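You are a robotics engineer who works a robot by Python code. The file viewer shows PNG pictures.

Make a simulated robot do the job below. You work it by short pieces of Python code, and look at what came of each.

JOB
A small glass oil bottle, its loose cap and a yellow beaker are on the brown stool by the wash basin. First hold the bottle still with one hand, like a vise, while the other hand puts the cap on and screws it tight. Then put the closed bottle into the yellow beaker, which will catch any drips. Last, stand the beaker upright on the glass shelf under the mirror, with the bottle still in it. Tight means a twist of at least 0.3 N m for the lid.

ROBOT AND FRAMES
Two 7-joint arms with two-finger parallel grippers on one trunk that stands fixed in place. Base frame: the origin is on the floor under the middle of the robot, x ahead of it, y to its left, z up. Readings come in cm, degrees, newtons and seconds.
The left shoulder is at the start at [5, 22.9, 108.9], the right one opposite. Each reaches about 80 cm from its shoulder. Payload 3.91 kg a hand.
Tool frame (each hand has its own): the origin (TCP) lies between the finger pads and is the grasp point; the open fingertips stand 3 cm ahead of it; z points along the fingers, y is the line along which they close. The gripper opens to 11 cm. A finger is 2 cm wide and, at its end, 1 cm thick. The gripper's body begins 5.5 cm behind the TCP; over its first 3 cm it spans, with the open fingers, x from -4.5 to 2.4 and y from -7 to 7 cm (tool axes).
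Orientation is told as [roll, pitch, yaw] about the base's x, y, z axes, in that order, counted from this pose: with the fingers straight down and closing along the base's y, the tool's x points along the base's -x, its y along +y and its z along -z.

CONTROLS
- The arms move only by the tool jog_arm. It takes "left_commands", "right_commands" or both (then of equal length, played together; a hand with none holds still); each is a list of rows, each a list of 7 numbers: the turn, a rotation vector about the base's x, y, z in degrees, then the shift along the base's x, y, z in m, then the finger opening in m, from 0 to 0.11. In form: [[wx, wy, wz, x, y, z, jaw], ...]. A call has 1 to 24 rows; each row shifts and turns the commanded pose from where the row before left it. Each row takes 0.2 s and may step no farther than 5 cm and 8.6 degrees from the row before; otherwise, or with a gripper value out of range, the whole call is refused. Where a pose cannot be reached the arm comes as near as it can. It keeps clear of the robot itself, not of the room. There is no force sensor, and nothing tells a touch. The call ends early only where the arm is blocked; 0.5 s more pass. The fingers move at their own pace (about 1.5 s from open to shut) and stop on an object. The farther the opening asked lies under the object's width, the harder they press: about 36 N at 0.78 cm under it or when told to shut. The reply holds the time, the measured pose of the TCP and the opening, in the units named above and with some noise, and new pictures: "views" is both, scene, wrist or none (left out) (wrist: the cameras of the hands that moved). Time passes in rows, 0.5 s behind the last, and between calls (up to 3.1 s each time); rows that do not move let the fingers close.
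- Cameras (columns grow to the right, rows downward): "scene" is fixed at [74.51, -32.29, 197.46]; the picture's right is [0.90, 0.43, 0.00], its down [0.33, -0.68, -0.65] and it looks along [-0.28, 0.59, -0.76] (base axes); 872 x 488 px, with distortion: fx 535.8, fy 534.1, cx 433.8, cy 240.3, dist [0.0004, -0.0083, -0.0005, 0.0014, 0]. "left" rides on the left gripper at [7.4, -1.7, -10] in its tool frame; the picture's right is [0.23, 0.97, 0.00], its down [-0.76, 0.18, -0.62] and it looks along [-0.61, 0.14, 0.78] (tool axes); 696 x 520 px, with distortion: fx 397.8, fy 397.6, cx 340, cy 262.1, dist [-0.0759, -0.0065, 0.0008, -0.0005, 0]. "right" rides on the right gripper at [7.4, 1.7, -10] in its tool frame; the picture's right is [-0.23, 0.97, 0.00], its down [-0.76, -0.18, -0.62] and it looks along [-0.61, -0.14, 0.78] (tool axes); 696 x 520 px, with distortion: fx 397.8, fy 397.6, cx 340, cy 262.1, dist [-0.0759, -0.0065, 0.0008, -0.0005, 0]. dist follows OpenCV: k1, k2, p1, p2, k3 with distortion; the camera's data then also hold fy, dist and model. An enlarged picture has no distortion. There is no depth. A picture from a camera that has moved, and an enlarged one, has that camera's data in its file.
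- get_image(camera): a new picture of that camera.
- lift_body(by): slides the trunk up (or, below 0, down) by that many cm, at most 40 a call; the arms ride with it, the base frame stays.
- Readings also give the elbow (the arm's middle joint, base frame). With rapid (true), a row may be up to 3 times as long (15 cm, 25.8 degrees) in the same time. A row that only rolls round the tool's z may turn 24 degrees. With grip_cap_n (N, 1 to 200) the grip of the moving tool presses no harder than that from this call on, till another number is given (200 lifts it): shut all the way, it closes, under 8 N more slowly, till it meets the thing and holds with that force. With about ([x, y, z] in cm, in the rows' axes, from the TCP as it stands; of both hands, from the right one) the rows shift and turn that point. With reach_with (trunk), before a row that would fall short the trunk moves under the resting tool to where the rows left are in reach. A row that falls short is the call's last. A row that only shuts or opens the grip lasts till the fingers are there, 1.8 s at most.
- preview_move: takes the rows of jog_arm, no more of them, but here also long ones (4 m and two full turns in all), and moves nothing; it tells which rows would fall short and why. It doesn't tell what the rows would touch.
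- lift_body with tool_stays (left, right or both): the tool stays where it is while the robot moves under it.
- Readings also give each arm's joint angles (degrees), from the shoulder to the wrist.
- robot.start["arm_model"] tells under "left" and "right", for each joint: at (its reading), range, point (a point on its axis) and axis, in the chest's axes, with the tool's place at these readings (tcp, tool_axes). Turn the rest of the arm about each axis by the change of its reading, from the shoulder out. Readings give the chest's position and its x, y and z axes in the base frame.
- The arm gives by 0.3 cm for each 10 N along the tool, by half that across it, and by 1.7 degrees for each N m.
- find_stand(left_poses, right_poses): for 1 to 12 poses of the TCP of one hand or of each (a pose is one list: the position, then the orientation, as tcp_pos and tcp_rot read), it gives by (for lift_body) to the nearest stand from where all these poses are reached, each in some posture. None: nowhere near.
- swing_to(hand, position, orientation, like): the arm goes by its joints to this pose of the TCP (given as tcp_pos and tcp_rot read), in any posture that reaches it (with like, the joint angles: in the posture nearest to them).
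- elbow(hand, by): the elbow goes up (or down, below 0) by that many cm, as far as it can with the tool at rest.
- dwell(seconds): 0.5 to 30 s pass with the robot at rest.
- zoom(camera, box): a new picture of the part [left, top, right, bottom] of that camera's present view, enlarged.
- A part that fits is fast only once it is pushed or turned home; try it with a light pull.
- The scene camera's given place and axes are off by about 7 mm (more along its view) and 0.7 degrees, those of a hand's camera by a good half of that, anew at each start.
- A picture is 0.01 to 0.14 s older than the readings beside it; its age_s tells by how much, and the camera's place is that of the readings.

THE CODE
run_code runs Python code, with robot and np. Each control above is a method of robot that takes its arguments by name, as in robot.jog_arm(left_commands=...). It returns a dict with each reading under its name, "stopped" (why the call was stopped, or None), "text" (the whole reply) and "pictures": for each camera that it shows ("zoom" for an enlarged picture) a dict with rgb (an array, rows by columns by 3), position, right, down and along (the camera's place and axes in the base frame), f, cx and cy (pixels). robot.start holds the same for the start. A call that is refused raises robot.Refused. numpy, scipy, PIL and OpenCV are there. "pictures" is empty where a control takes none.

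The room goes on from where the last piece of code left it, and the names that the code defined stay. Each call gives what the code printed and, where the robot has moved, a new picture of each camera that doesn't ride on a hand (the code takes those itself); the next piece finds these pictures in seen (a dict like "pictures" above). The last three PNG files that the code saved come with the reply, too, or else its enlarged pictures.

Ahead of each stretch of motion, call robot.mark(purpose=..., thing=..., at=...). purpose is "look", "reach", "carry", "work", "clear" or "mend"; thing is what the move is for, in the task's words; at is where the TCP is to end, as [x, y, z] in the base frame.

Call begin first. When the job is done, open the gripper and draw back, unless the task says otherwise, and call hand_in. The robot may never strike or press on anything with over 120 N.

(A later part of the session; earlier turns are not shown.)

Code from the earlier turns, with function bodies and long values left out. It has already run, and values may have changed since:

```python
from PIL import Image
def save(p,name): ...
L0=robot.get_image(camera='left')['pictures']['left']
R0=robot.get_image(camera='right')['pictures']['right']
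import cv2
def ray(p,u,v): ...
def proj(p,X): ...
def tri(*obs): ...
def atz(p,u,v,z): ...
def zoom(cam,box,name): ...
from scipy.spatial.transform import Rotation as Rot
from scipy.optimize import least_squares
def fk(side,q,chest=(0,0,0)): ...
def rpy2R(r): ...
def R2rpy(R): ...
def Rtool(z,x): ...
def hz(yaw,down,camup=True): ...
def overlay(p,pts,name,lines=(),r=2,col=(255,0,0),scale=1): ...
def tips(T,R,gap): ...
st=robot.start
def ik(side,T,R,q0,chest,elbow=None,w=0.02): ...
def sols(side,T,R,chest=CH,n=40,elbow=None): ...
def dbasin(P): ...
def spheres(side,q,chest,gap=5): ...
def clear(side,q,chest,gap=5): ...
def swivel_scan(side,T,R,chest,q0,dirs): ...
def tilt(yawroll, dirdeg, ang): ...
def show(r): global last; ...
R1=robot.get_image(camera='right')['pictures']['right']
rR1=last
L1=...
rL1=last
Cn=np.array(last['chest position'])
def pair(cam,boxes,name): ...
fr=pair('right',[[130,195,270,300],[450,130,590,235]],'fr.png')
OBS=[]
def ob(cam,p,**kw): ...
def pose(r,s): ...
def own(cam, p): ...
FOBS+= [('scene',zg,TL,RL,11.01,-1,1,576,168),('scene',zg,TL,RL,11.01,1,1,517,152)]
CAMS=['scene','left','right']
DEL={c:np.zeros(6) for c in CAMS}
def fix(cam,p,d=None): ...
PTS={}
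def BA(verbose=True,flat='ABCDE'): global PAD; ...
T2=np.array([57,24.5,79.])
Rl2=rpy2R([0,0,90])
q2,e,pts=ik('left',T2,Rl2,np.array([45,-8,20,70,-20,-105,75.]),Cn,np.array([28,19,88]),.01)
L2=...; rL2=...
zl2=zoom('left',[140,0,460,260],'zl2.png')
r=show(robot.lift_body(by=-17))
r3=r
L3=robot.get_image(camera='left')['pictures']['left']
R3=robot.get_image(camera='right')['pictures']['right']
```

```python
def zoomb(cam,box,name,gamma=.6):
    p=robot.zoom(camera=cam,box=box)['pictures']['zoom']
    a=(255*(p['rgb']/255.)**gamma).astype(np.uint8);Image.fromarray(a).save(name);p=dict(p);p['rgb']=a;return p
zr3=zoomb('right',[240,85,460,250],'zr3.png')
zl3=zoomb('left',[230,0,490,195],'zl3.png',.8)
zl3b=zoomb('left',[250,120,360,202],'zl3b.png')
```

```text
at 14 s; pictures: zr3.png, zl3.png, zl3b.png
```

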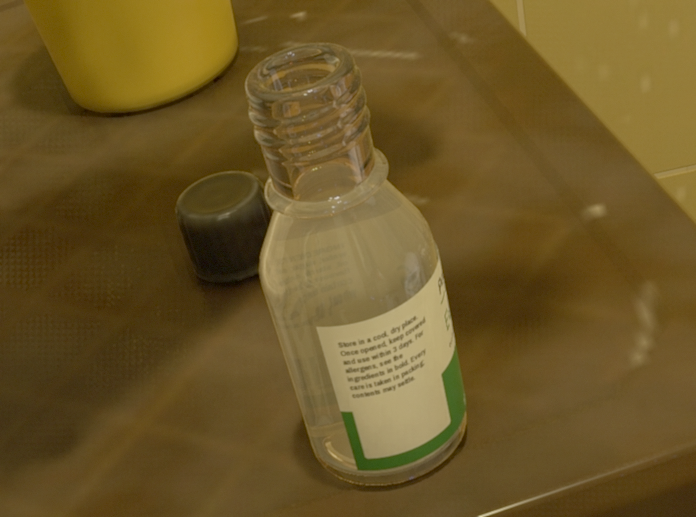

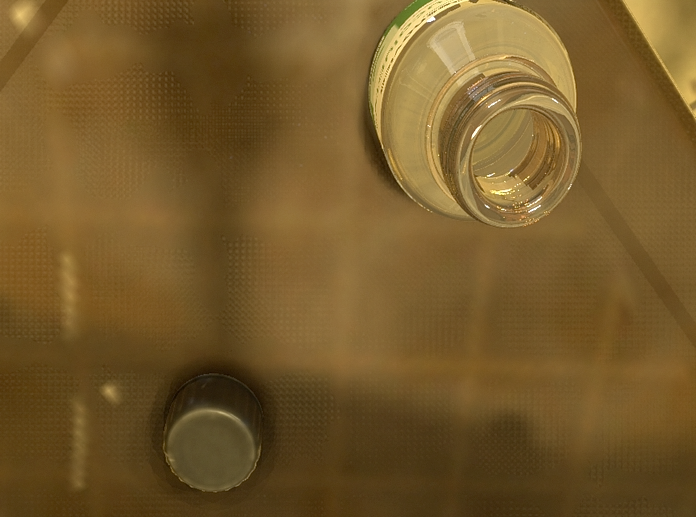

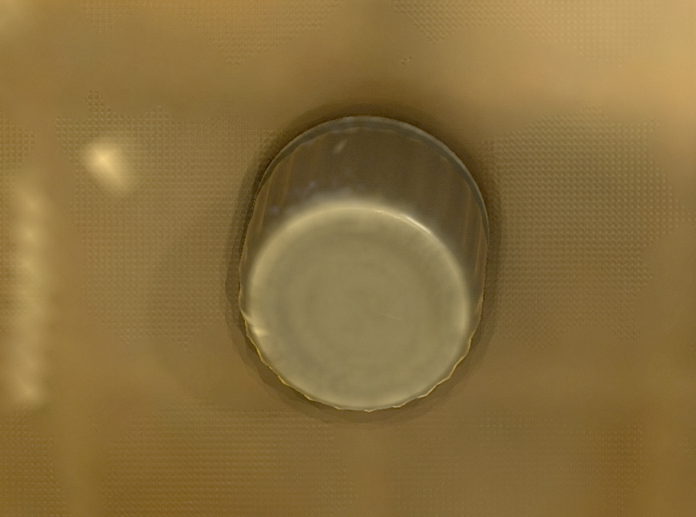

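```python
ob('left',zl2,A=(340,176),cap=(389,196),mouth=(511,32),rim=(205,441),C=(92,268),D=(167,297),E=(104,222))
ob('left',zl3,A=(111,392),B=(22,15),cap=(211,451),mouth=(520,161))
ob('right',zr3,B=(596,210),cap=(218,194),mouth=(299,71))
FOBS=[(c,p,*(own(c,p) if c!='scene' else (T,R)),g,sx,sy,u,v) for c,p,T,R,g,sx,sy,u,v in FOBS]
SHOT={}
def key(p): return tuple(np.round(p['position'],2))
def fixs(cam,p):
    q=fix(cam,p);q['position']=q['position']+SHOT.get(key(p),0);return q
def BA(verbose=True,flat='ABCDE'):
    global PAD
    names=sorted({o[2] for o in OBS});shots=sorted({key(o[1]) for o in OBS if o[0]!='scene'})
    X0=[tri(*[(o[1],o[3],o[4]) for o in OBS if o[2]==n])[0] for n in names];ns=3*len(shots)
    def f(x,det=False):
        D={c:x[6*i:6*i+6] for i,c in enumerate(CAMS)};pad=x[18:21];Sh=dict(zip(shots,x[21:21+ns].reshape(-1,3)));P=dict(zip(names,x[21+ns:].reshape(-1,3)));e=[];info=[]
        for cam,p,n,u,v in OBS:
            q=fix(cam,p,D[cam]);q['position']=q['position']+Sh.get(key(p),0);dist=np.linalg.norm(P[n]-q['position'])
            sig=np.hypot(np.hypot(1.2,p['f']*np.radians(0.01 if cam=='scene' else .04)),p['f']*.04/dist)
            r=(proj(q,P[n])[0]-[u,v]);e.append(r/sig);info.append((cam,n,(r/sig).round(1)))
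        for cam,p,T,R,g,sx,sy,u,v in FOBS:
            X=T+R@np.array([sx*pad[0],sy*(g/2+pad[1]),pad[2]]);q=fix(cam,p,D[cam]);dist=np.linalg.norm(X-q['position'])
            sig=np.hypot(2,p['f']*(.12 if cam=='scene' else .03)/dist)
            r=(proj(q,X)[0]-[u,v]);e.append(r/sig);info.append((cam,'pad',(r/sig).round(1)))
        e.append(D['scene']/[.5,.5,.5,.5,.5,1.]);e.append(D['left']/[.35,.35,.35,.35,.35,.5]);e.append(D['right']/[.35,.35,.35,.35,.35,.5])
        e.append((pad-[1,0.03,3])/[.1,.08,.1]);e.append(x[21:21+ns]/.11)
        zz=np.array([P[n][2] for n in flat if n in P]);e.append((zz-zz.mean())/.03)
        return info if det else np.concatenate(e)
    s=least_squares(f,np.concatenate([np.zeros(18),[1,0,3],np.zeros(ns),np.ravel(X0)]))
    sd=np.sqrt(np.diag(np.linalg.inv(s.jac.T@s.jac)))
    for i,c in enumerate(CAMS): DEL[c]=s.x[6*i:6*i+6];print(c,DEL[c],'+-',sd[6*i:6*i+6])
    PAD=s.x[18:21];print('pad',PAD,'cost',s.cost,len(s.fun)-len(s.x))
    for i,k in enumerate(shots): SHOT[k]=s.x[21+3*i:24+3*i];print('shot',np.array(k),SHOT[k])
    for i,n in enumerate(names): PTS[n]=s.x[21+ns+3*i:24+ns+3*i];print(n,PTS[n],'+-',sd[21+ns+3*i:24+ns+3*i])
    if verbose: print([ (a,b,c.tolist()) for a,b,c in f(s.x,True) if np.abs(c).max()>1.8])
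BA()
print('own-read',own('left',L3)[0]-pose(r3,'left')[0],own('right',R3)[0]-pose(r3,'right')[0],own('left',L2)[0]-pose(rL2,'left')[0])
def circ(c,r,z=None,R=np.eye(3)):
    a=np.linspace(0,2*np.pi,49);c=np.array(c,float).copy()
    if z is not None:c[2]=z
    return c+np.stack([r*np.cos(a),r*np.sin(a),0*a],1)@R.T
zs_=PTS['A'][2];m=PTS['mouth'];c=PTS['cap']
Ls=[circ(m,.95),circ(m,1.75,zs_+.2),circ(m,1.75,zs_+4.5),circ(m,1.15,zs_+6),circ(c,1.15),circ(c,1.2,zs_)]
overlay(fixs('right',zr3),[],'o1.png',Ls);overlay(fixs('left',zl3),[],'o2.png',Ls);overlay(fixs('left',zl3b),[],'o3.png',Ls)
```

```text
scene [ 0.51 -0.21  0.12  0.22  0.27 -0.01] +- [0.14 0.14 0.09 0.32 0.33 0.25]
left [ 0.35 -0.19 -0.05  0.67 -0.01  0.18] +- [0.08 0.08 0.09 0.03 0.05 0.1 ]
right [-0.31 -0.16  0.14 -0.09 -0.13 -0.19] +- [0.09 0.09 0.12 0.03 0.05 0.11]
pad [0.97 0.06 3.07] cost 27.13242404399003 105
shot [ 19.58  39.57 138.86] [ 0.02 -0.03  0.01]
shot [ 27.88   3.15 138.5 ] [ 0.04  0.03 -0.01]
shot [42.38  4.7  81.96] [-0.11 -0.09 -0.03]
shot [42.39  4.59 64.88] [-0.01  0.01  0.1 ]
shot [ 47.35  16.69 108.84] [0.04 0.   0.03]
shot [58.59 17.21 72.22] [ 0.14 -0.03 -0.1 ]
shot [58.72 17.19 89.21] [-0.08  0.05 -0.05]
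A [60.4  27.13 48.76] +- [0.07 0.07 0.12]
B [62.93 19.87 48.77] +- [0.07 0.07 0.12]
C [72.83 34.83 48.76] +- [0.09 0.09 0.12]
D [68.82 35.58 48.76] +- [0.08 0.09 0.12]
E [72.12 32.36 48.77] +- [0.09 0.09 0.12]
cap [57.78 27.2  50.57] +- [0.06 0.07 0.12]
dot [67.01 55.78 81.11] +- [0.14 0.18 0.26]
drain [42.26 63.03 67.77] +- [0.13 0.22 0.36]
mouth [54.45 19.07 56.75] +- [0.06 0.06 0.11]
post1 [ 33.05  78.14 106.52] +- [0.12 0.31 0.26]
post2 [ 55.73  55.67 106.38] +- [0.13 0.14 0.17]
rim [64.29 37.94 58.62] +- [0.08 0.11 0.15]
[]
own-read [-0.06  0.05  0.11] [-0.08  0.02 -0.16] [0.08 0.03 0.14]
at 14 s; pictures: o1.png, o2.png, o3.png
```

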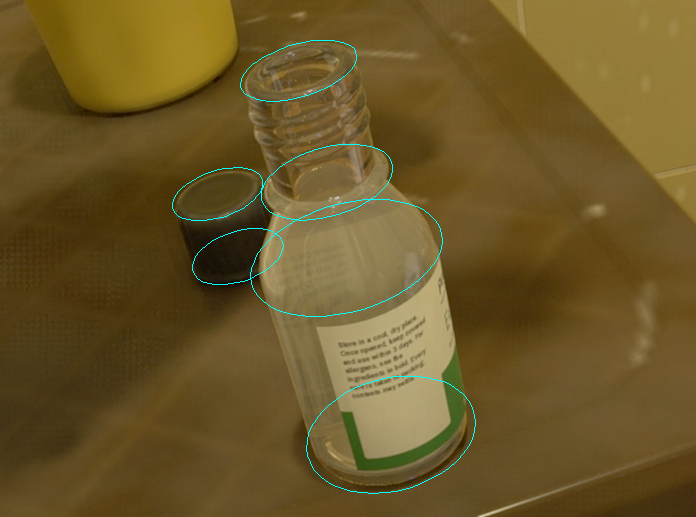

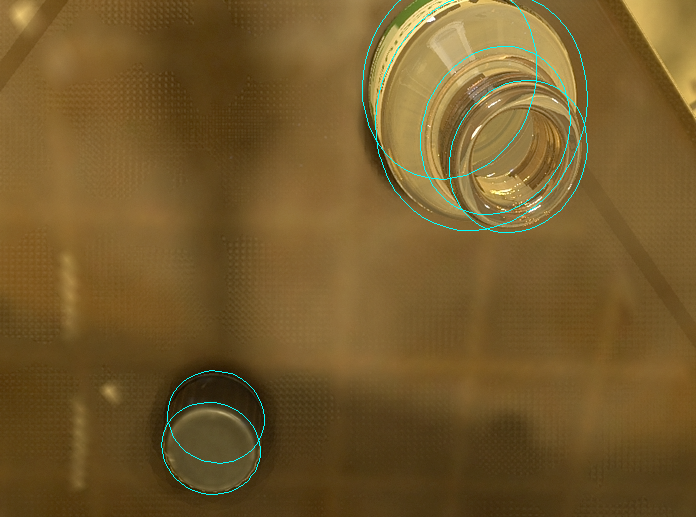

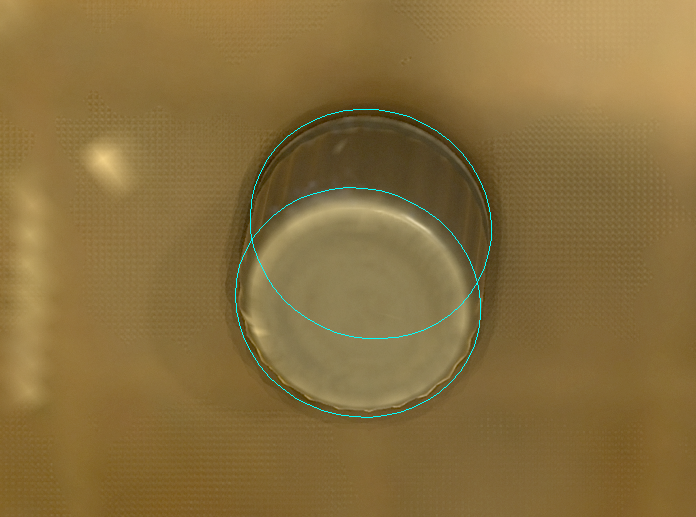

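```python
from scipy.spatial.transform import Slerp
CMD={'left':[np.array([56.97,24.53,62.08]),rpy2R([0,0,90]),11.],'right':[np.array([47.52,12.03,56.35]),hz(45,8),11.]}
def ease(n): 
    s=np.arange(1,n+1)/n;return s*s*(3-2*s)
def bez(P,s):
    P=[np.array(p,float) for p in P]
    while len(P)>1:P=[a*(1-s)+b*s for a,b in zip(P[:-1],P[1:])]
    return P[0]
def path(side,ctrl,R1=None,jaw=None,n=8,start=None,ss=None):
    T0,R0_,j0=CMD[side] if start is None else start
    R1=R0_ if R1 is None else R1;jaw=j0 if jaw is None else jaw
    w=Rot.from_matrix(R1@R0_.T).as_rotvec()
    return [[bez([T0]+list(ctrl),s),Rot.from_rotvec(w*s).as_matrix()@R0_,jaw] for s in (ease(n) if ss is None else ss)]
def rows(side,poses):
    T0,R0_,_=CMD[side];out=[]
    for T,R,j in poses:
        out.append([float(x) for x in np.degrees(Rot.from_matrix(R@R0_.T).as_rotvec())]+[float(x) for x in (T-T0)/100]+[float(j)/100]);T0,R0_=T,R
    return out
def go(left=None,right=None,preview=False,**kw):
    a={}
    if left is not None:a['left_commands']=rows('left',left)
    if right is not None:a['right_commands']=rows('right',right)
    if preview: print('preview:',robot.preview_move(**a)['text']);return
    r=robot.jog_arm(**a,**kw)
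    if left is not None:CMD['left']=list(left[-1])
    if right is not None:CMD['right']=list(right[-1])
    show(r)
    for s in('left','right'):
        T,R,g=pose(r,s);print('  err',s,T-CMD[s][0],np.degrees(Rot.from_matrix(R@CMD[s][1].T).as_rotvec()))
    return r
ZS=48.76;BOT=np.array([54.45,19.07,ZS]);CAP=np.array([57.78,27.2,ZS])
Rv=hz(45,8);Tg=BOT+[0,0,3.1]-Rv[:,2]*1.0
pr=path('right',[Tg-Rv[:,2]*6,Tg],jaw=5.5,n=9)
Tcap=CAP+[0,0,3.45]
pl=path('left',[Tcap+[0,0,6],Tcap],jaw=4.5,n=9)
print(Tg,Tcap);go(pl,pr,preview=True)
q=fixs('right',R3);print('stool edge',[atz(q,u,v,ZS).tolist() for u,v in [(470,232),(340,272),(230,305)]])
```

```text
[53.75 18.37 52.  ] [57.78 27.2  52.21]
preview: every row is in reach
stool edge [[56.96, 13.21, 48.76], [50.68, 17.74, 48.76], [45.31, 21.68, 48.76]]
at 14 s; pictures: scene
```

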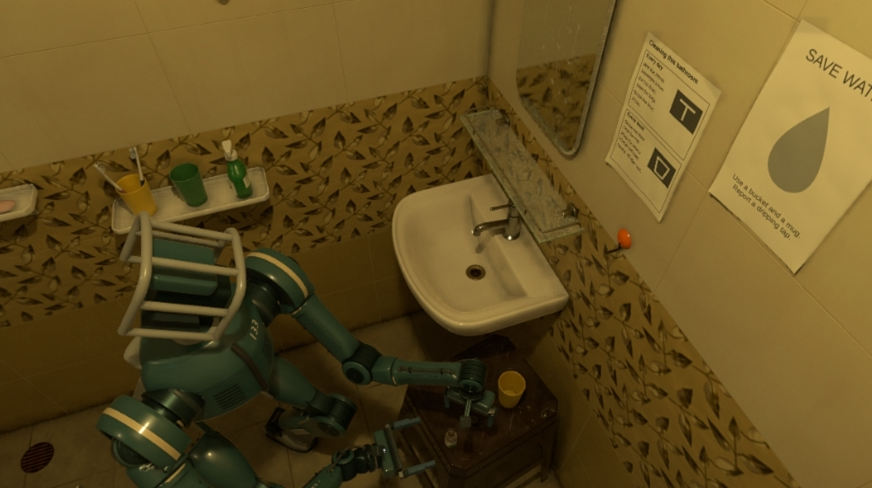

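```python
robot.mark(purpose='reach',thing='oil bottle (right hand) and cap (left hand)',at=[float(x) for x in Tg.round(1)])
r4=go(pl,pr,views='wrist');L4=r4['pictures']['left'];R4=r4['pictures']['right']
def bright(p,name,g=.65): Image.fromarray((255*(p['rgb']/255.)**g).astype(np.uint8)).save(name)
bright(L4,'l4.png');bright(R4,'r4.png')
print(clear('left',r4['left_joint angles'],r4['chest position']))
```

```text
t 15.8 stopped None
  left [57.76, 27.04, 52.18] [0.0, 0.1, 90.0] 4.44 [45.1, -3.6, 18.2, 49.9, -15.2, -92.9, 78.5] el [28.06, 21.67, 71.6]
  right [53.7, 18.34, 52.0] [0.1, 82.1, -135.0] 5.54 [50.1, -9.6, -107.7, 40.6, -75.4, -31.6, -29.9] el [27.66, -15.86, 72.41]
  chest [0.06, 0.05, 92.01]
  err left [-0.02 -0.16 -0.03] [-0.1  0.   0. ]
  err right [-0.05 -0.03  0.  ] [ 0.06 -0.08 -0.1 ]
(np.float64(4.4), 'fore')
at 16 s; pictures: scene, l4.png, r4.png
```

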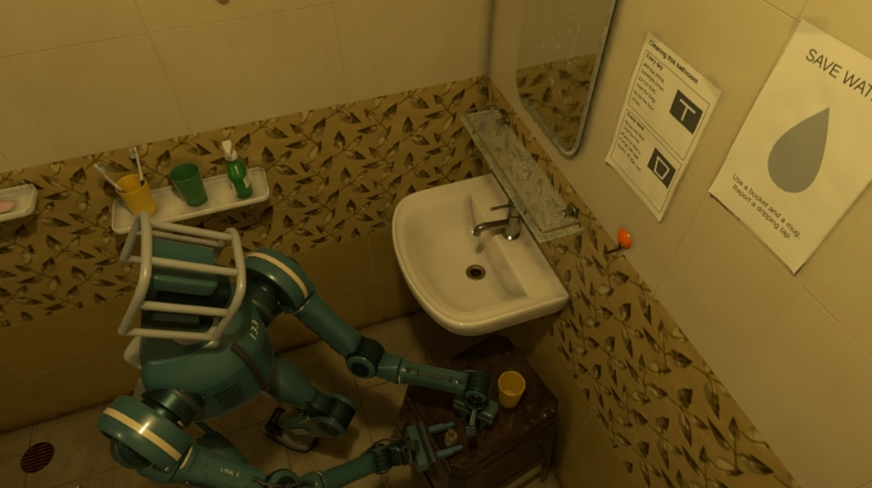

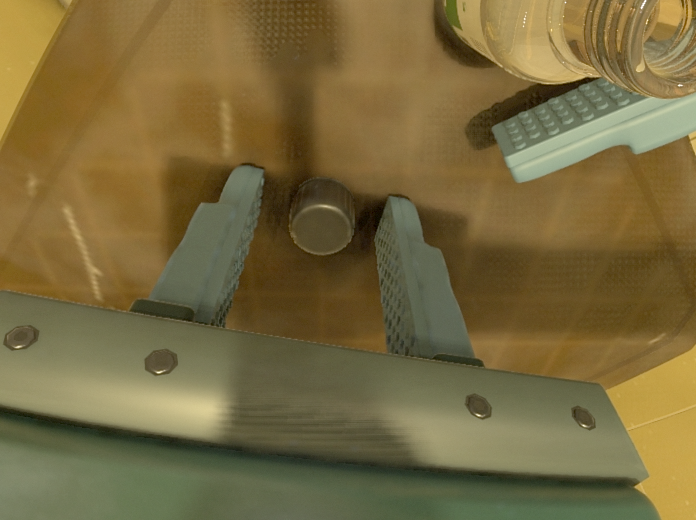

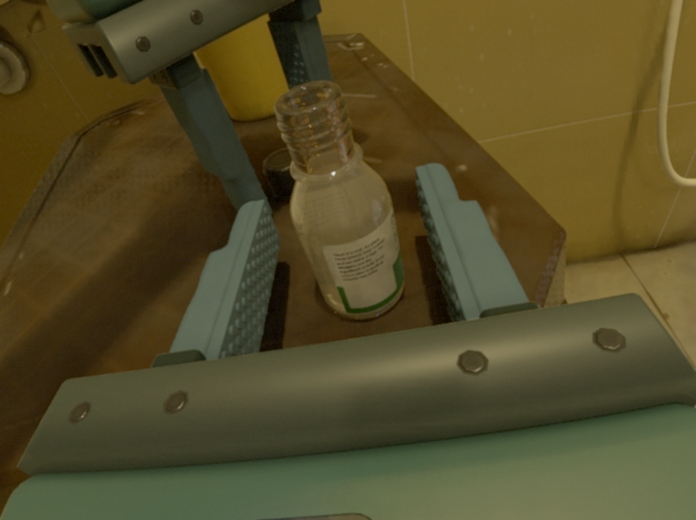

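```python
zl4=zoomb('left',[240,150,410,277],'zl4.png');zr4=zoomb('right',[180,70,520,325],'zr4.png')
To,Ro=own('left',zl4);print(To,R2rpy(Ro))
cc=To+Ro[:,2]*3.45
overlay(fix('left',zl4),[],'o1.png',[circ(cc,1.15),circ(cc+[0,0,1.8],1.1)]+tips(To,Ro,4.44+.12))
To2,Ro2=own('right',zr4);print(To2,R2rpy(Ro2));b=To2+Ro2[:,2]*1.0-[0,0,3.1]
overlay(fix('right',zr4),[],'o2.png',[circ(b+[0,0,.2],1.6),circ(b+[0,0,4.5],1.6),circ(b+[0,0,6],1.05),circ(b+[0,0,8],.85)]+tips(To2,Ro2,5.54+.12))
```

```text
[57.82 27.12 52.34] [-0.02  0.1  89.91]
[53.61 18.45 51.94] [   0.07   82.3  -134.96]
at 16 s; pictures: zr4.png, o1.png, o2.png
```

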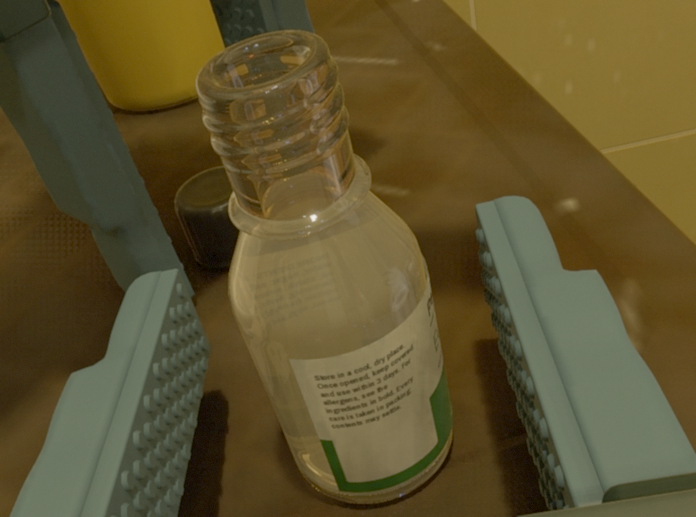

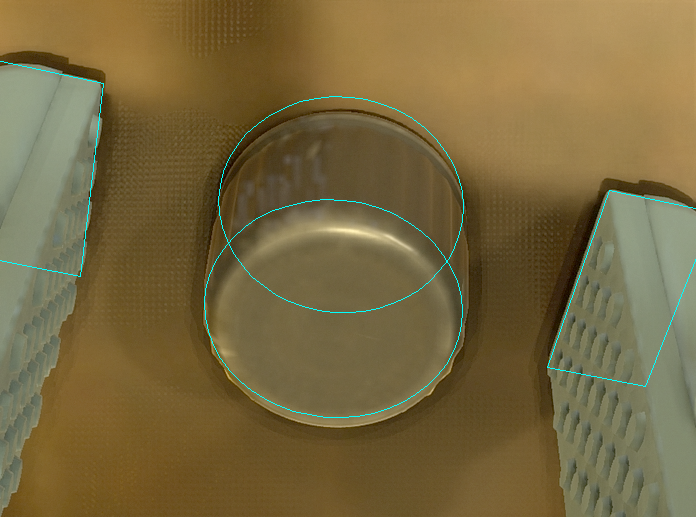

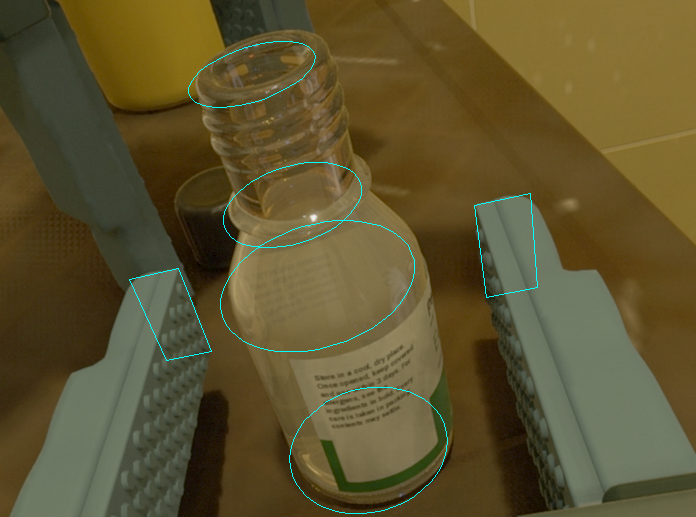

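```python
Tl=CMD['left'][0]+[0,.13,0];Tr=CMD['right'][0]+Rv[:,1]*.14
robot.mark(purpose='reach',thing='oil bottle (right hand) and cap (left hand)',at=[float(x) for x in Tr.round(1)])
r5=go([[Tl,CMD['left'][1],3.6],[Tl,CMD['left'][1],0]],[[Tr,Rv,4.6],[Tr,Rv,0]],views='none')
zl5=zoomb('left',[240,150,410,277],'zl5.png');zr5=zoomb('right',[180,70,520,325],'zr5.png')
```

```text
t 16.6 stopped None
  left [57.92, 27.3, 52.21] [0.0, 0.1, 90.0] 2.26 [45.0, -3.4, 18.3, 50.0, -15.1, -93.0, 78.3] el [28.08, 21.76, 71.75]
  right [53.72, 18.35, 52.11] [0.4, 82.2, -134.5] 3.08 [50.2, -9.7, -107.8, 40.1, -75.7, -31.5, -29.4] el [28.07, -15.68, 71.82]
  chest [0.06, 0.05, 92.01]
  err left [ 0.14 -0.03  0.  ] [-0.1  0.   0. ]
  err right [-0.13  0.08  0.11] [ 0.1  -0.18  0.1 ]
at 17 s; pictures: scene, zl5.png, zr5.png
```

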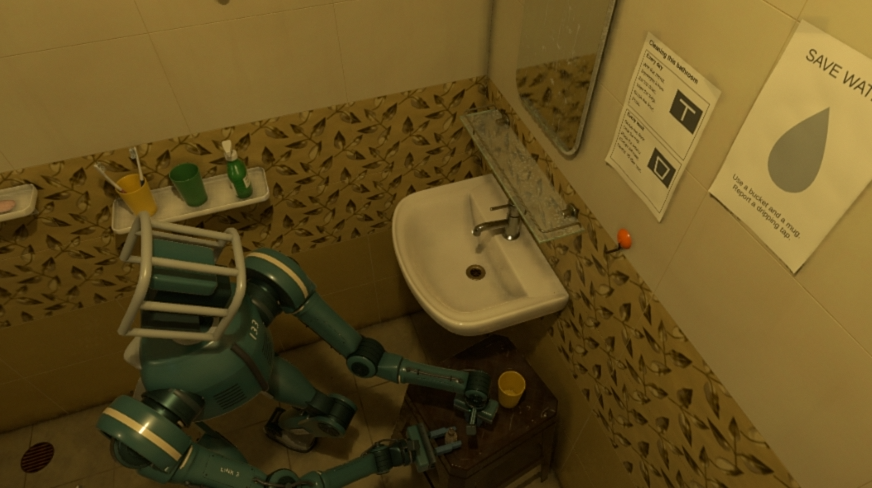

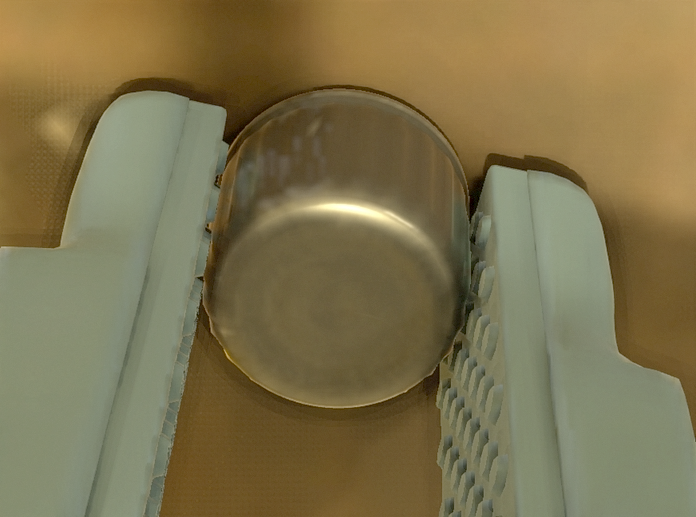

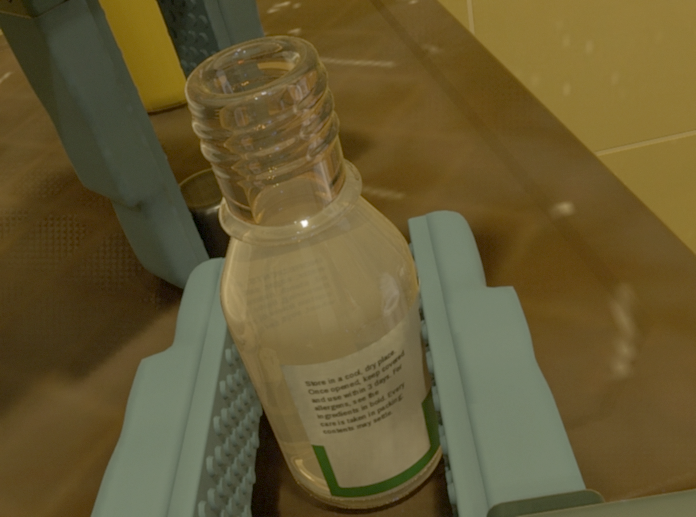

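```python
MOUTH=np.array([54.43,19.05,56.75])
Th=MOUTH+[0,0,3.45+.9]
T0=CMD['left'][0]
pl=path('left',[T0+[0,0,7],[T0[0],T0[1],Th[2]+.8],Th+[1,2.5,.6],Th],rpy2R([0,0,170]),n=14)
for T,R,j in pl: print(T,round(float(np.linalg.norm((T-MOUTH)[:2])),1),R2rpy(R)[2].round(0))
print(np.abs(np.array(rows('left',pl))[:,2]).max())
go(pl,preview=True)
q=np.array(r5['left_joint angles'])
for T,R,j in pl:
    q,e,pts=ik('left',T,R,q,np.array(r5['chest position']))
print(q,e,pts[3])
```

```text
[57.78 27.33 52.61] 8.9 91.0
[57.78 27.33 53.68] 8.9 94.0
[57.77 27.29 55.17] 8.9 99.0
[57.72 27.17 56.79] 8.8 106.0
[57.59 26.86 58.32] 8.4 113.0
[57.35 26.28 59.6 ] 7.8 121.0
[56.98 25.37 60.52] 6.8 130.0
[56.5  24.18 61.09] 5.5 139.0
[55.96 22.85 61.36] 4.1 147.0
[55.44 21.55 61.41] 2.7 154.0
[54.99 20.45 61.33] 1.5 161.0
[54.67 19.66 61.22] 0.7 166.0
[54.49 19.2  61.13] 0.2 169.0
[54.43 19.05 61.1 ] 0.0 170.0
8.513119533527705
preview: every row is in reach
[  43.75  -23.     25.54   74.65  -35.52 -107.95  152.93] 2.358124454425874e-05 [26.33 11.63 72.4 ]
at 17 s; pictures: scene
```

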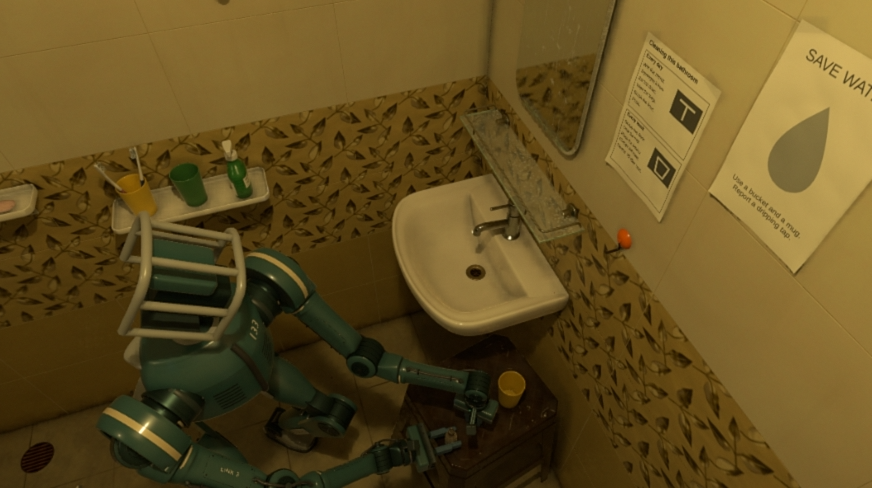

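```python
robot.mark(purpose='carry',thing='cap',at=[float(x) for x in Th.round(1)])
r6=go(pl,views='none')
zl6=zoomb('left',[220,110,430,267],'zl6.png');zr6=zoomb('right',[200,0,430,172],'zr6.png')
print(clear('left',r6['left_joint angles'],r6['chest position']))
```

```text
t 19.8 stopped None
  left [54.42, 19.06, 60.92] [0.1, -0.2, 169.9] 2.26 [42.2, -19.2, 19.7, 74.3, -29.0, -110.1, 156.7] el [26.07, 13.24, 71.35]
  right [53.73, 18.34, 52.11] [0.4, 82.2, -134.6] 3.08 [50.4, -9.3, -107.5, 41.1, -75.1, -31.4, -30.4] el [27.69, -16.32, 72.28]
  chest [0.02, 0.04, 91.89]
  err left [-0.01  0.01 -0.18] [-0.06  0.21 -0.1 ]
  err right [-0.12  0.07  0.11] [ 0.1  -0.18  0.  ]
(np.float64(9.5), 'body')
at 20 s; pictures: scene, zl6.png, zr6.png
```

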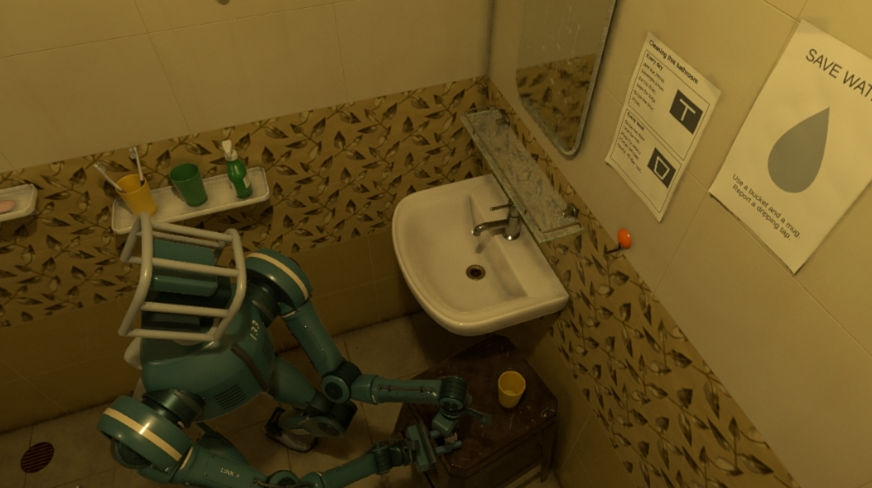

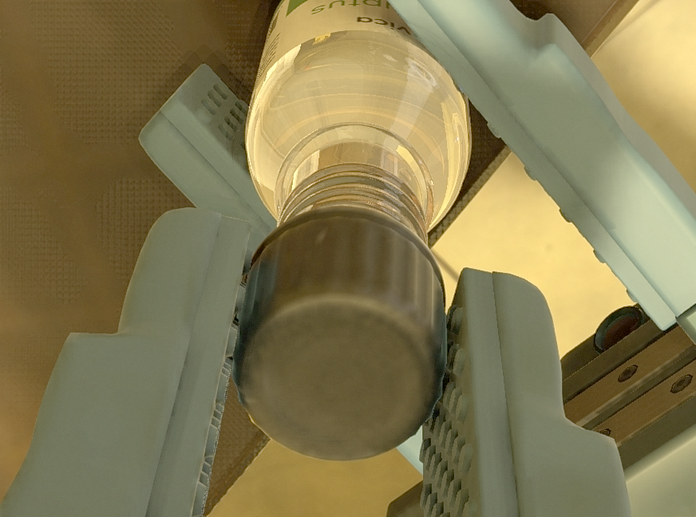

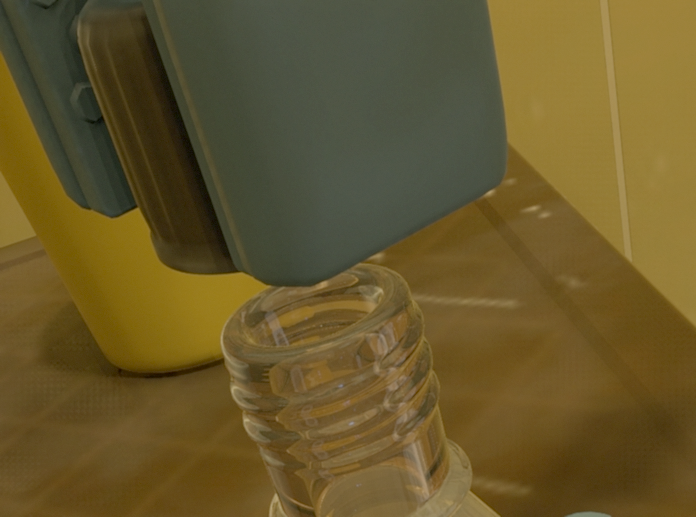

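```python
To,Ro=own('left',zl6);To2,Ro2=own('right',zr6);print(To,R2rpy(Ro),To2,R2rpy(Ro2))
def capc(T,R,dx=0,dy=0): 
    return [circ(T+R@np.array([dx,dy,z]),r,R=R) for z,r in((3.45,1.17),(1.85,1.14))]
def botc(b): return [circ(b+[0,0,z],r) for z,r in((4.5,1.6),(6,1.05),(7.9,.87))]
overlay(fix('left',zl6),[],'o1.png',capc(To,Ro)+botc(MOUTH-[0,0,8]))
overlay(fix('right',zr6),[],'o2.png',capc(To,Ro)+botc(MOUTH-[0,0,8])+tips(To,Ro,2.38))
```

```text
[54.29 19.03 61.01] [  0.04  -0.25 170.09] [53.75 18.43 51.99] [   0.61   82.2  -134.47]
at 20 s; pictures: o1.png, o2.png
```

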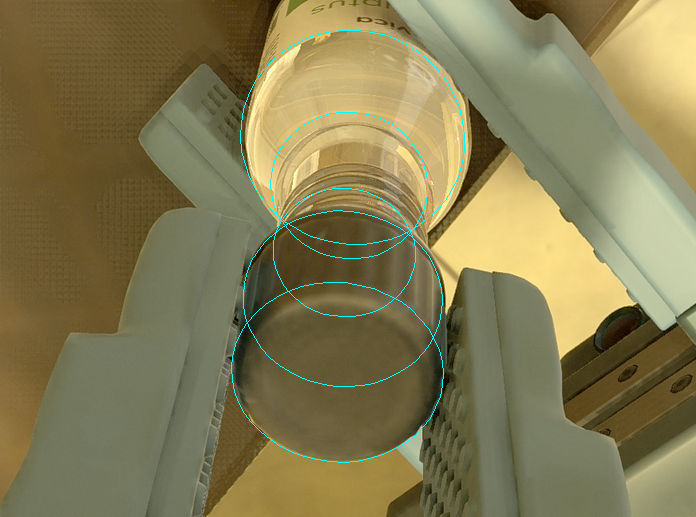

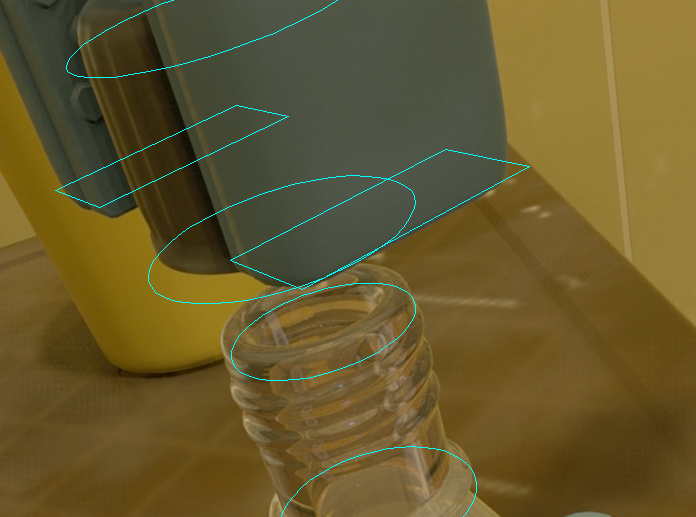

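```python
T0=CMD['left'][0];Td=T0+[-.08,0,-2.1]
robot.mark(purpose='carry',thing='cap',at=[float(x) for x in Td.round(1)])
r7=go(path('left',[T0+[-.08,0,-.4],Td],n=7),views='none')
zl7=zoomb('left',[220,110,430,267],'zl7.png');zr7=zoomb('right',[200,20,430,192],'zr7.png')
print(own('left',zl7)[0],own('right',zr7)[0])
```

```text
t 21.5 stopped None
  left [54.47, 19.05, 60.02] [0.0, -0.2, 169.9] 2.26 [42.0, -19.1, 20.1, 72.8, -28.9, -108.5, 157.0] el [26.29, 13.46, 71.17]
  right [53.72, 18.36, 52.1] [-0.3, 82.1, -135.5] 3.08 [50.3, -9.6, -107.6, 40.6, -75.2, -31.2, -29.9] el [27.86, -16.1, 71.81]
  chest [-0.05, -0.06, 91.79]
  err left [0.12 0.   1.02] [ 0.03  0.2  -0.1 ]
  err right [-0.13  0.09  0.1 ] [ 0.1  -0.04 -0.2 ]
[54.46 19.11 60.08] [53.85 18.36 51.9 ]
at 22 s; pictures: scene, zl7.png, zr7.png
```

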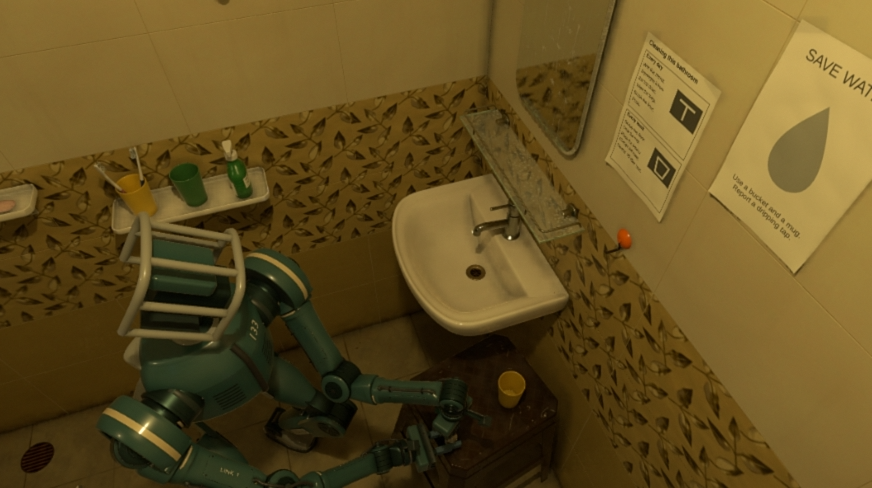

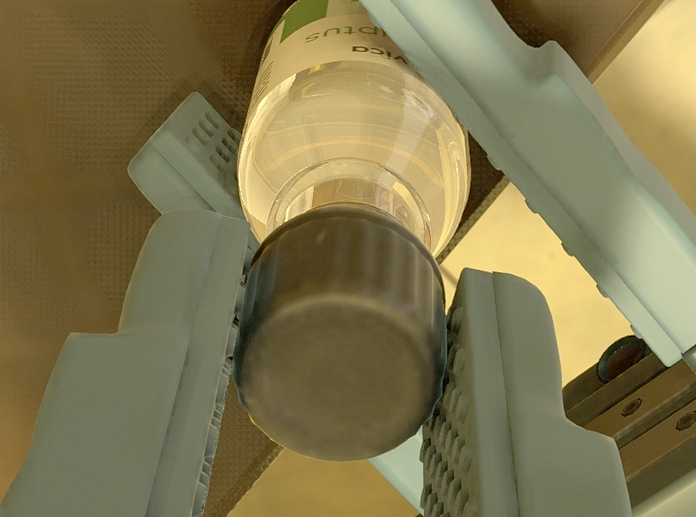

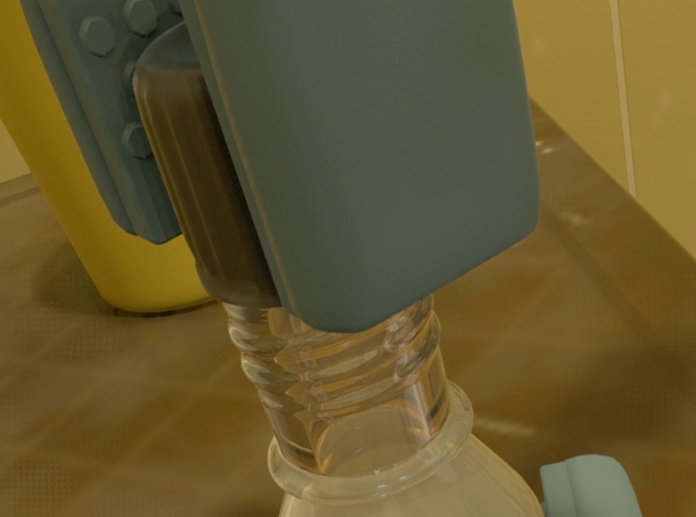

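```python
zl7b=zoomb('left',[270,140,380,222],'zl7b.png',.7);zr7b=zoomb('right',[250,85,390,190],'zr7b.png',.5)
zs7=zoomb('scene',[425,415,485,455],'zs7.png')
```

```text
at 22 s; pictures: zl7b.png, zr7b.png, zs7.png
```

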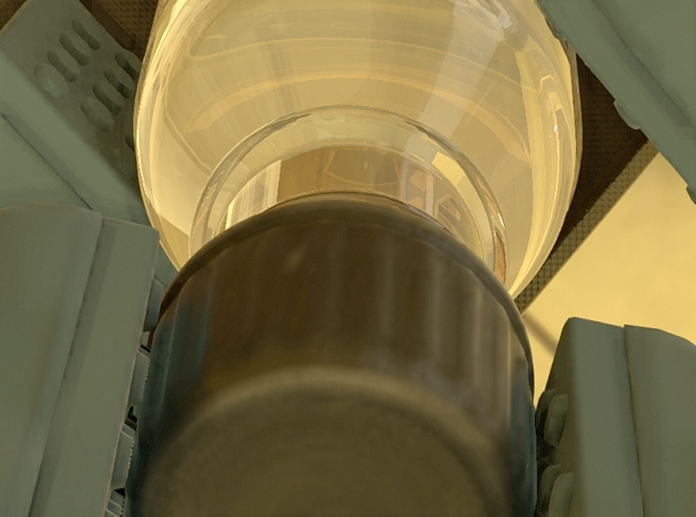

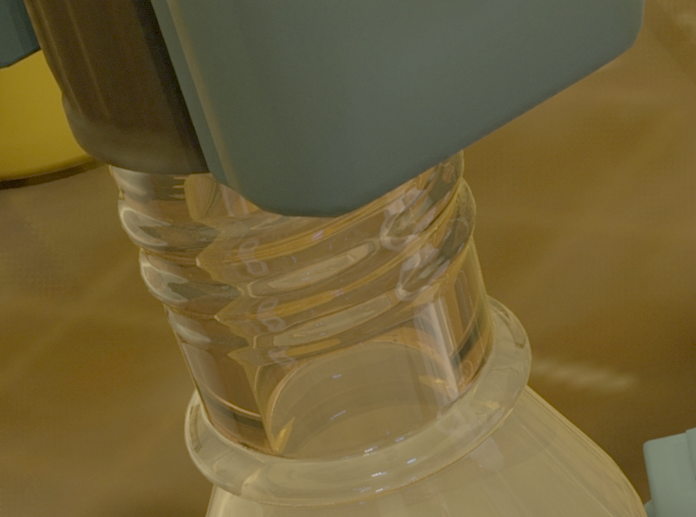

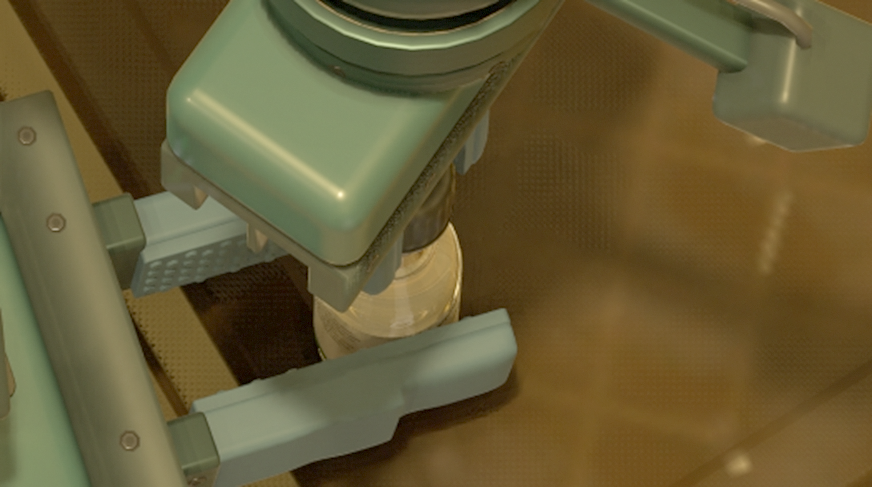

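```python
def ringres(p,pts,c,r,tube):
    a=np.linspace(0,2*np.pi,361);P=c+np.stack([(r-tube)*np.cos(a),(r-tube)*np.sin(a),0*a],1)
    uv=proj(p,P);out=[]
    for q in pts:
        d=np.linalg.norm(uv-q,axis=1);i=d.argmin();dist=np.linalg.norm(P[i]-p['position']);zc=(P[i]-p['position'])@p['along']
        sd=-cv2.pointPolygonTest(uv.astype(np.float32).reshape(-1,1,2),(float(q[0]),float(q[1])),True)
        out.append(sd*zc/p['f']-tube)
    return np.array(out)
def fitrings(pl_,pr_,kl,cl,kr,cr,z0=56.9):
    def f(x):
        a=fix('left',pl_);b=fix('right',pr_);b['position']=b['position']+x[8:11]
        return np.concatenate([np.concatenate([ringres(a,kl,x[:3],x[6],.08),ringres(b,kr,x[:3],x[6],.08),ringres(a,cl,x[3:6],x[7],.08),ringres(b,cr,x[3:6],x[7],.08)])/.015,x[8:11]/.2,[(x[6]-1.17)/.04]])
    s=least_squares(f,np.array([54.45,19.05,z0,54.45,19.05,54.8,1.17,1.05,0,0,0]),diff_step=None,x_scale=1,jac='3-point',method='trf') if False else least_squares(lambda y:f(y*1+np.array([54.45,19.05,z0,54.45,19.05,54.8,1.17,1.05,0,0,0])-1),np.ones(11),diff_step=2e-3)
    x=s.x+np.array([54.45,19.05,z0,54.45,19.05,54.8,1.17,1.05,0,0,0])-1
    cov=np.linalg.inv(s.jac.T@s.jac);A=np.zeros((3,11));A[:,:3]=np.eye(3);A[:,3:6]=-np.eye(3)
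    print('cap',x[:3],'collar',x[3:6],'r',x[6:8],'shift',x[8:],'cap-collar',A@x,'+-',np.sqrt(np.diag(A@cov@A.T)),'cost',s.cost);print(s.fun.round(1))
    return x
x7=fitrings(zl7b,zr7b,[(163,300),(230,227),(290,202),(340,197),(400,207),(460,240),(505,290),(525,335)],
 [(190,250),(200,200),(230,152),(280,118),(345,105),(410,117),(465,155),(497,205),(507,255)],
 [(68,122),(80,145),(105,164),(150,173),(200,174)],
 [(185,425),(195,462),(225,490),(290,507),(370,497),(450,462),(505,415),(531,360),(522,325),(495,300)])
b=fix('right',zr7b);b['position']=b['position']+x7[8:]
Ls=[circ(x7[:3],x7[6]),circ(x7[3:6],x7[7]),circ(x7[3:6]+[0,0,1.95],.87)]
overlay(fix('left',zl7b),[],'o1.png',Ls);overlay(b,[],'o2.png',Ls)
b=fix('right',zr5);b['position']=b['position']+x7[8:]+(zr7b['position']-zr5['position']);overlay(b,[],'o3.png',Ls)
```

```text
cap [54.57 19.1  56.75] collar [54.39 19.1  54.77] r [1.16 1.06] shift [-0.08  0.16 -0.09] cap-collar [ 0.18 -0.    1.97] +- [0.01 0.01 0.03] cost 2.826576384705998
[-0.7 -0.4  0.3  0.5  0.6 -0.1 -0.4 -0.2  0.1  0.2  0.6 -0.3 -0.4  0.7 -0.1 -0.  -0.1 -0.2  0.2 -0.2 -0.2  0.4 -0.3 -0.5  0.1  0.7  0.3 -0.4 -0.6  0.3  0.2
 -0.1 -0.4  0.8 -0.5 -0.3]
at 22 s; pictures: o1.png, o2.png, o3.png
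```

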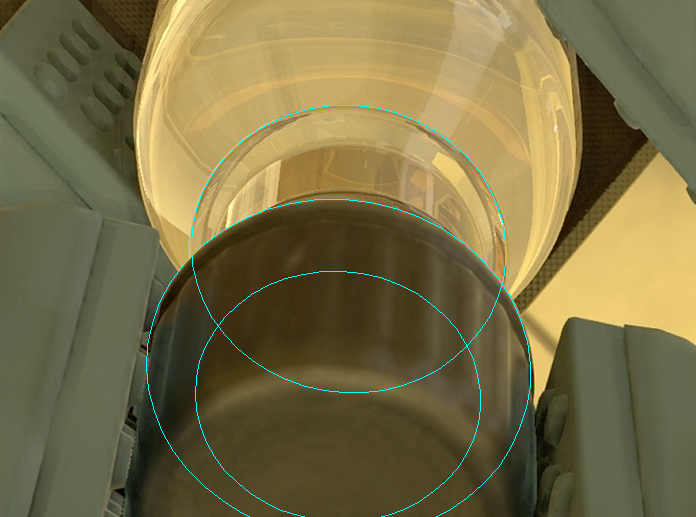

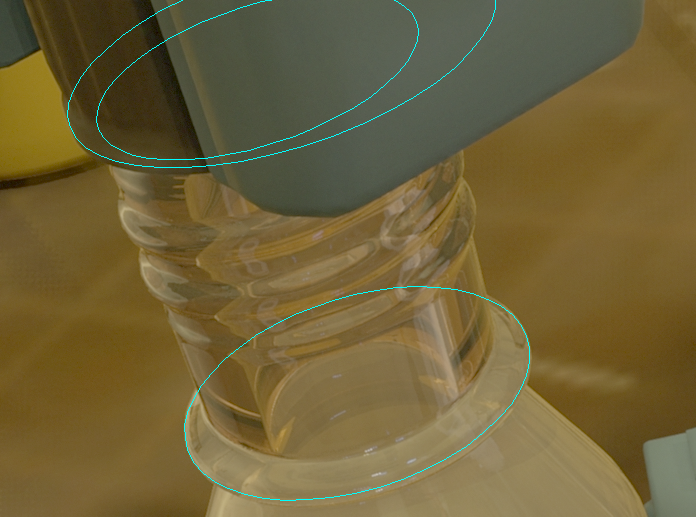

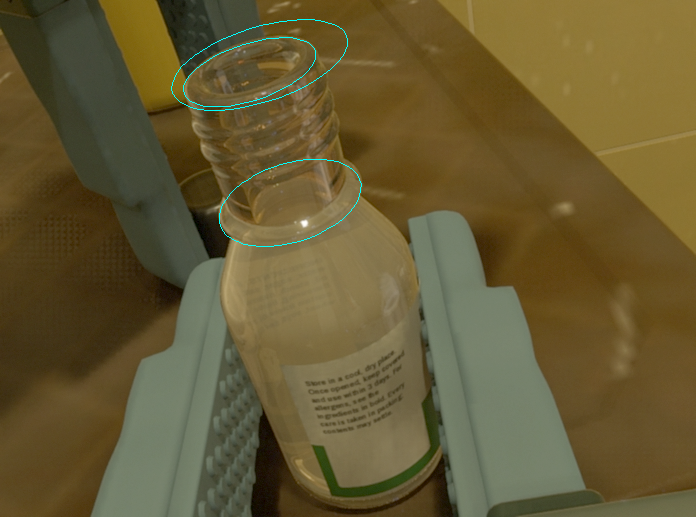

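```python
def conv(pts,a,b): return [((u-a['cx'])/a['f']*b['f']+b['cx'],(v-a['cy'])/a['f']*b['f']+b['cy']) for u,v in pts]
KL=[(163,300),(230,227),(290,202),(340,197),(400,207),(460,240),(505,290),(525,335)]
CR=[(185,425),(195,462),(225,490),(290,507),(370,497),(450,462),(505,415),(531,360),(522,325),(495,300)]
im=np.concatenate([cv2.resize(zl6['rgb'][90:290,230:470],None,fx=3,fy=3,interpolation=cv2.INTER_CUBIC),cv2.resize(zr6['rgb'][200:400,120:360],None,fx=3,fy=3,interpolation=cv2.INTER_CUBIC)],1)
Image.fromarray(im).save('o1.png')
x6=fitrings(zl6,zr6,conv(KL,zl7b,zl6),[(276,195),(285,165),(310,137),(355,124),(400,138),(425,170),(433,205)],[(152,245),(160,263),(175,270),(200,273),(235,272)],conv(CR,zr7b,zr6),57.7)
```

```text
cap [54.41 19.02 57.67] collar [54.33 18.97 54.89] r [1.15 1.04] shift [ 0.05  0.07 -0.14] cap-collar [0.08 0.05 2.78] +- [0.01 0.01 0.03] cost 4.039931411535744
[-0.3 -0.4  0.2  0.4  0.5 -0.2 -0.4 -0.  -0.4  0.9  0.3 -0.5 -0.4  0.6 -0.7 -0.2  0.4  0.6 -1.2  0.4 -0.2 -0.4  0.2  0.8  0.4 -0.4 -0.8  0.2  0.3  0.2  0.2
  0.3 -0.7 -0.4]
at 22 s; pictures: o1.png
```

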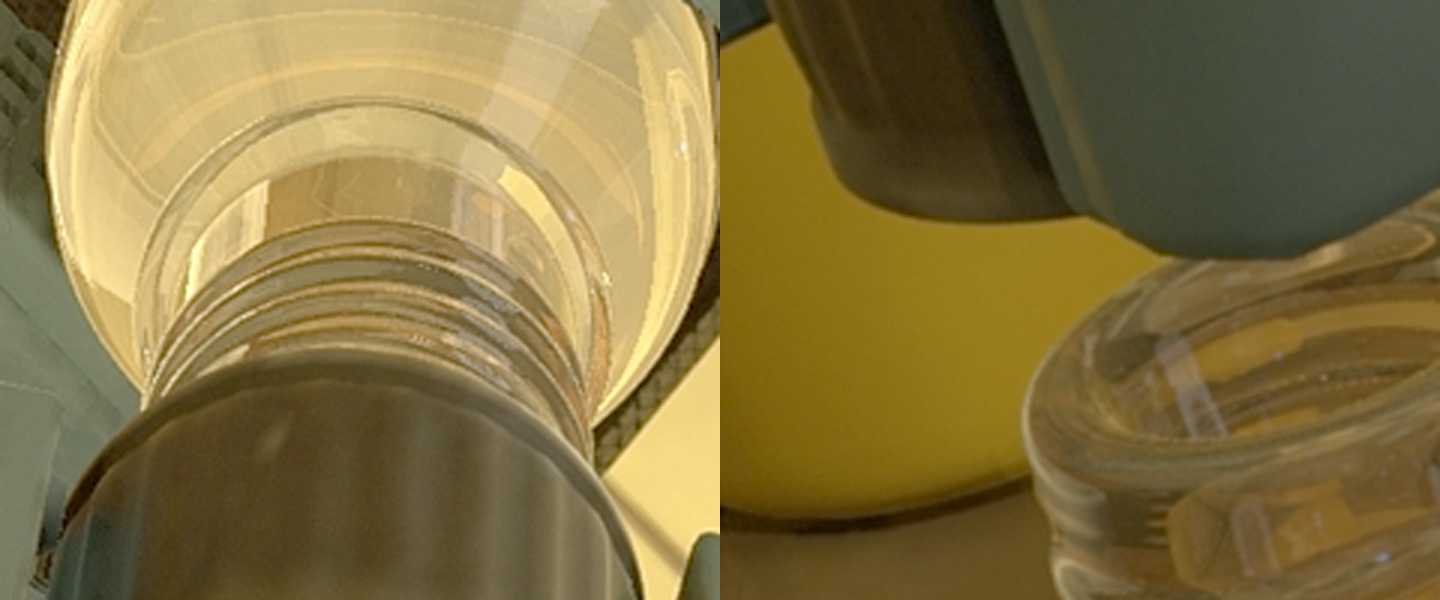

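```python
T0,Rl,_=CMD['left'];print(T0)
ps=[[T0+d,Rl,0] for d in np.array([[0,0,.5],[0,0,1.05],[-.1,0,1.35],[-.18,0,1.35],[-.18,0,1.2],[-.18,0,1.0],[-.18,0,.8],[-.18,0,.65]])]
robot.mark(purpose='mend',thing='cap',at=[float(x) for x in ps[-1][0].round(1)])
r8=go(ps,views='none')
zl8=zoomb('left',[270,140,380,222],'zl8.png',.7);zr8=zoomb('right',[250,85,390,190],'zr8.png',.5)
print(own('left',zl8)[0],own('right',zr8)[0])
```

```text
[54.35 19.05 59.  ]
t 23.2 stopped None
  left [54.34, 18.94, 60.11] [0.1, 0.0, 170.0] 2.26 [41.3, -19.5, 20.0, 74.4, -29.1, -108.8, 156.5] el [25.69, 13.31, 71.32]
  right [53.74, 18.35, 52.11] [-1.4, 81.9, -136.5] 3.08 [50.4, -9.3, -107.3, 41.0, -74.8, -31.1, -30.4] el [27.91, -15.89, 72.09]
  chest [-0.04, -0.13, 91.9]
  err left [ 0.17 -0.11  0.46] [-0.1   0.02 -0.  ]
  err right [-0.11  0.08  0.11] [ 0.07  0.21 -0.11]
[54.07 19.1  60.22] [53.81 18.36 51.91]
at 23 s; pictures: scene, zl8.png, zr8.png
```

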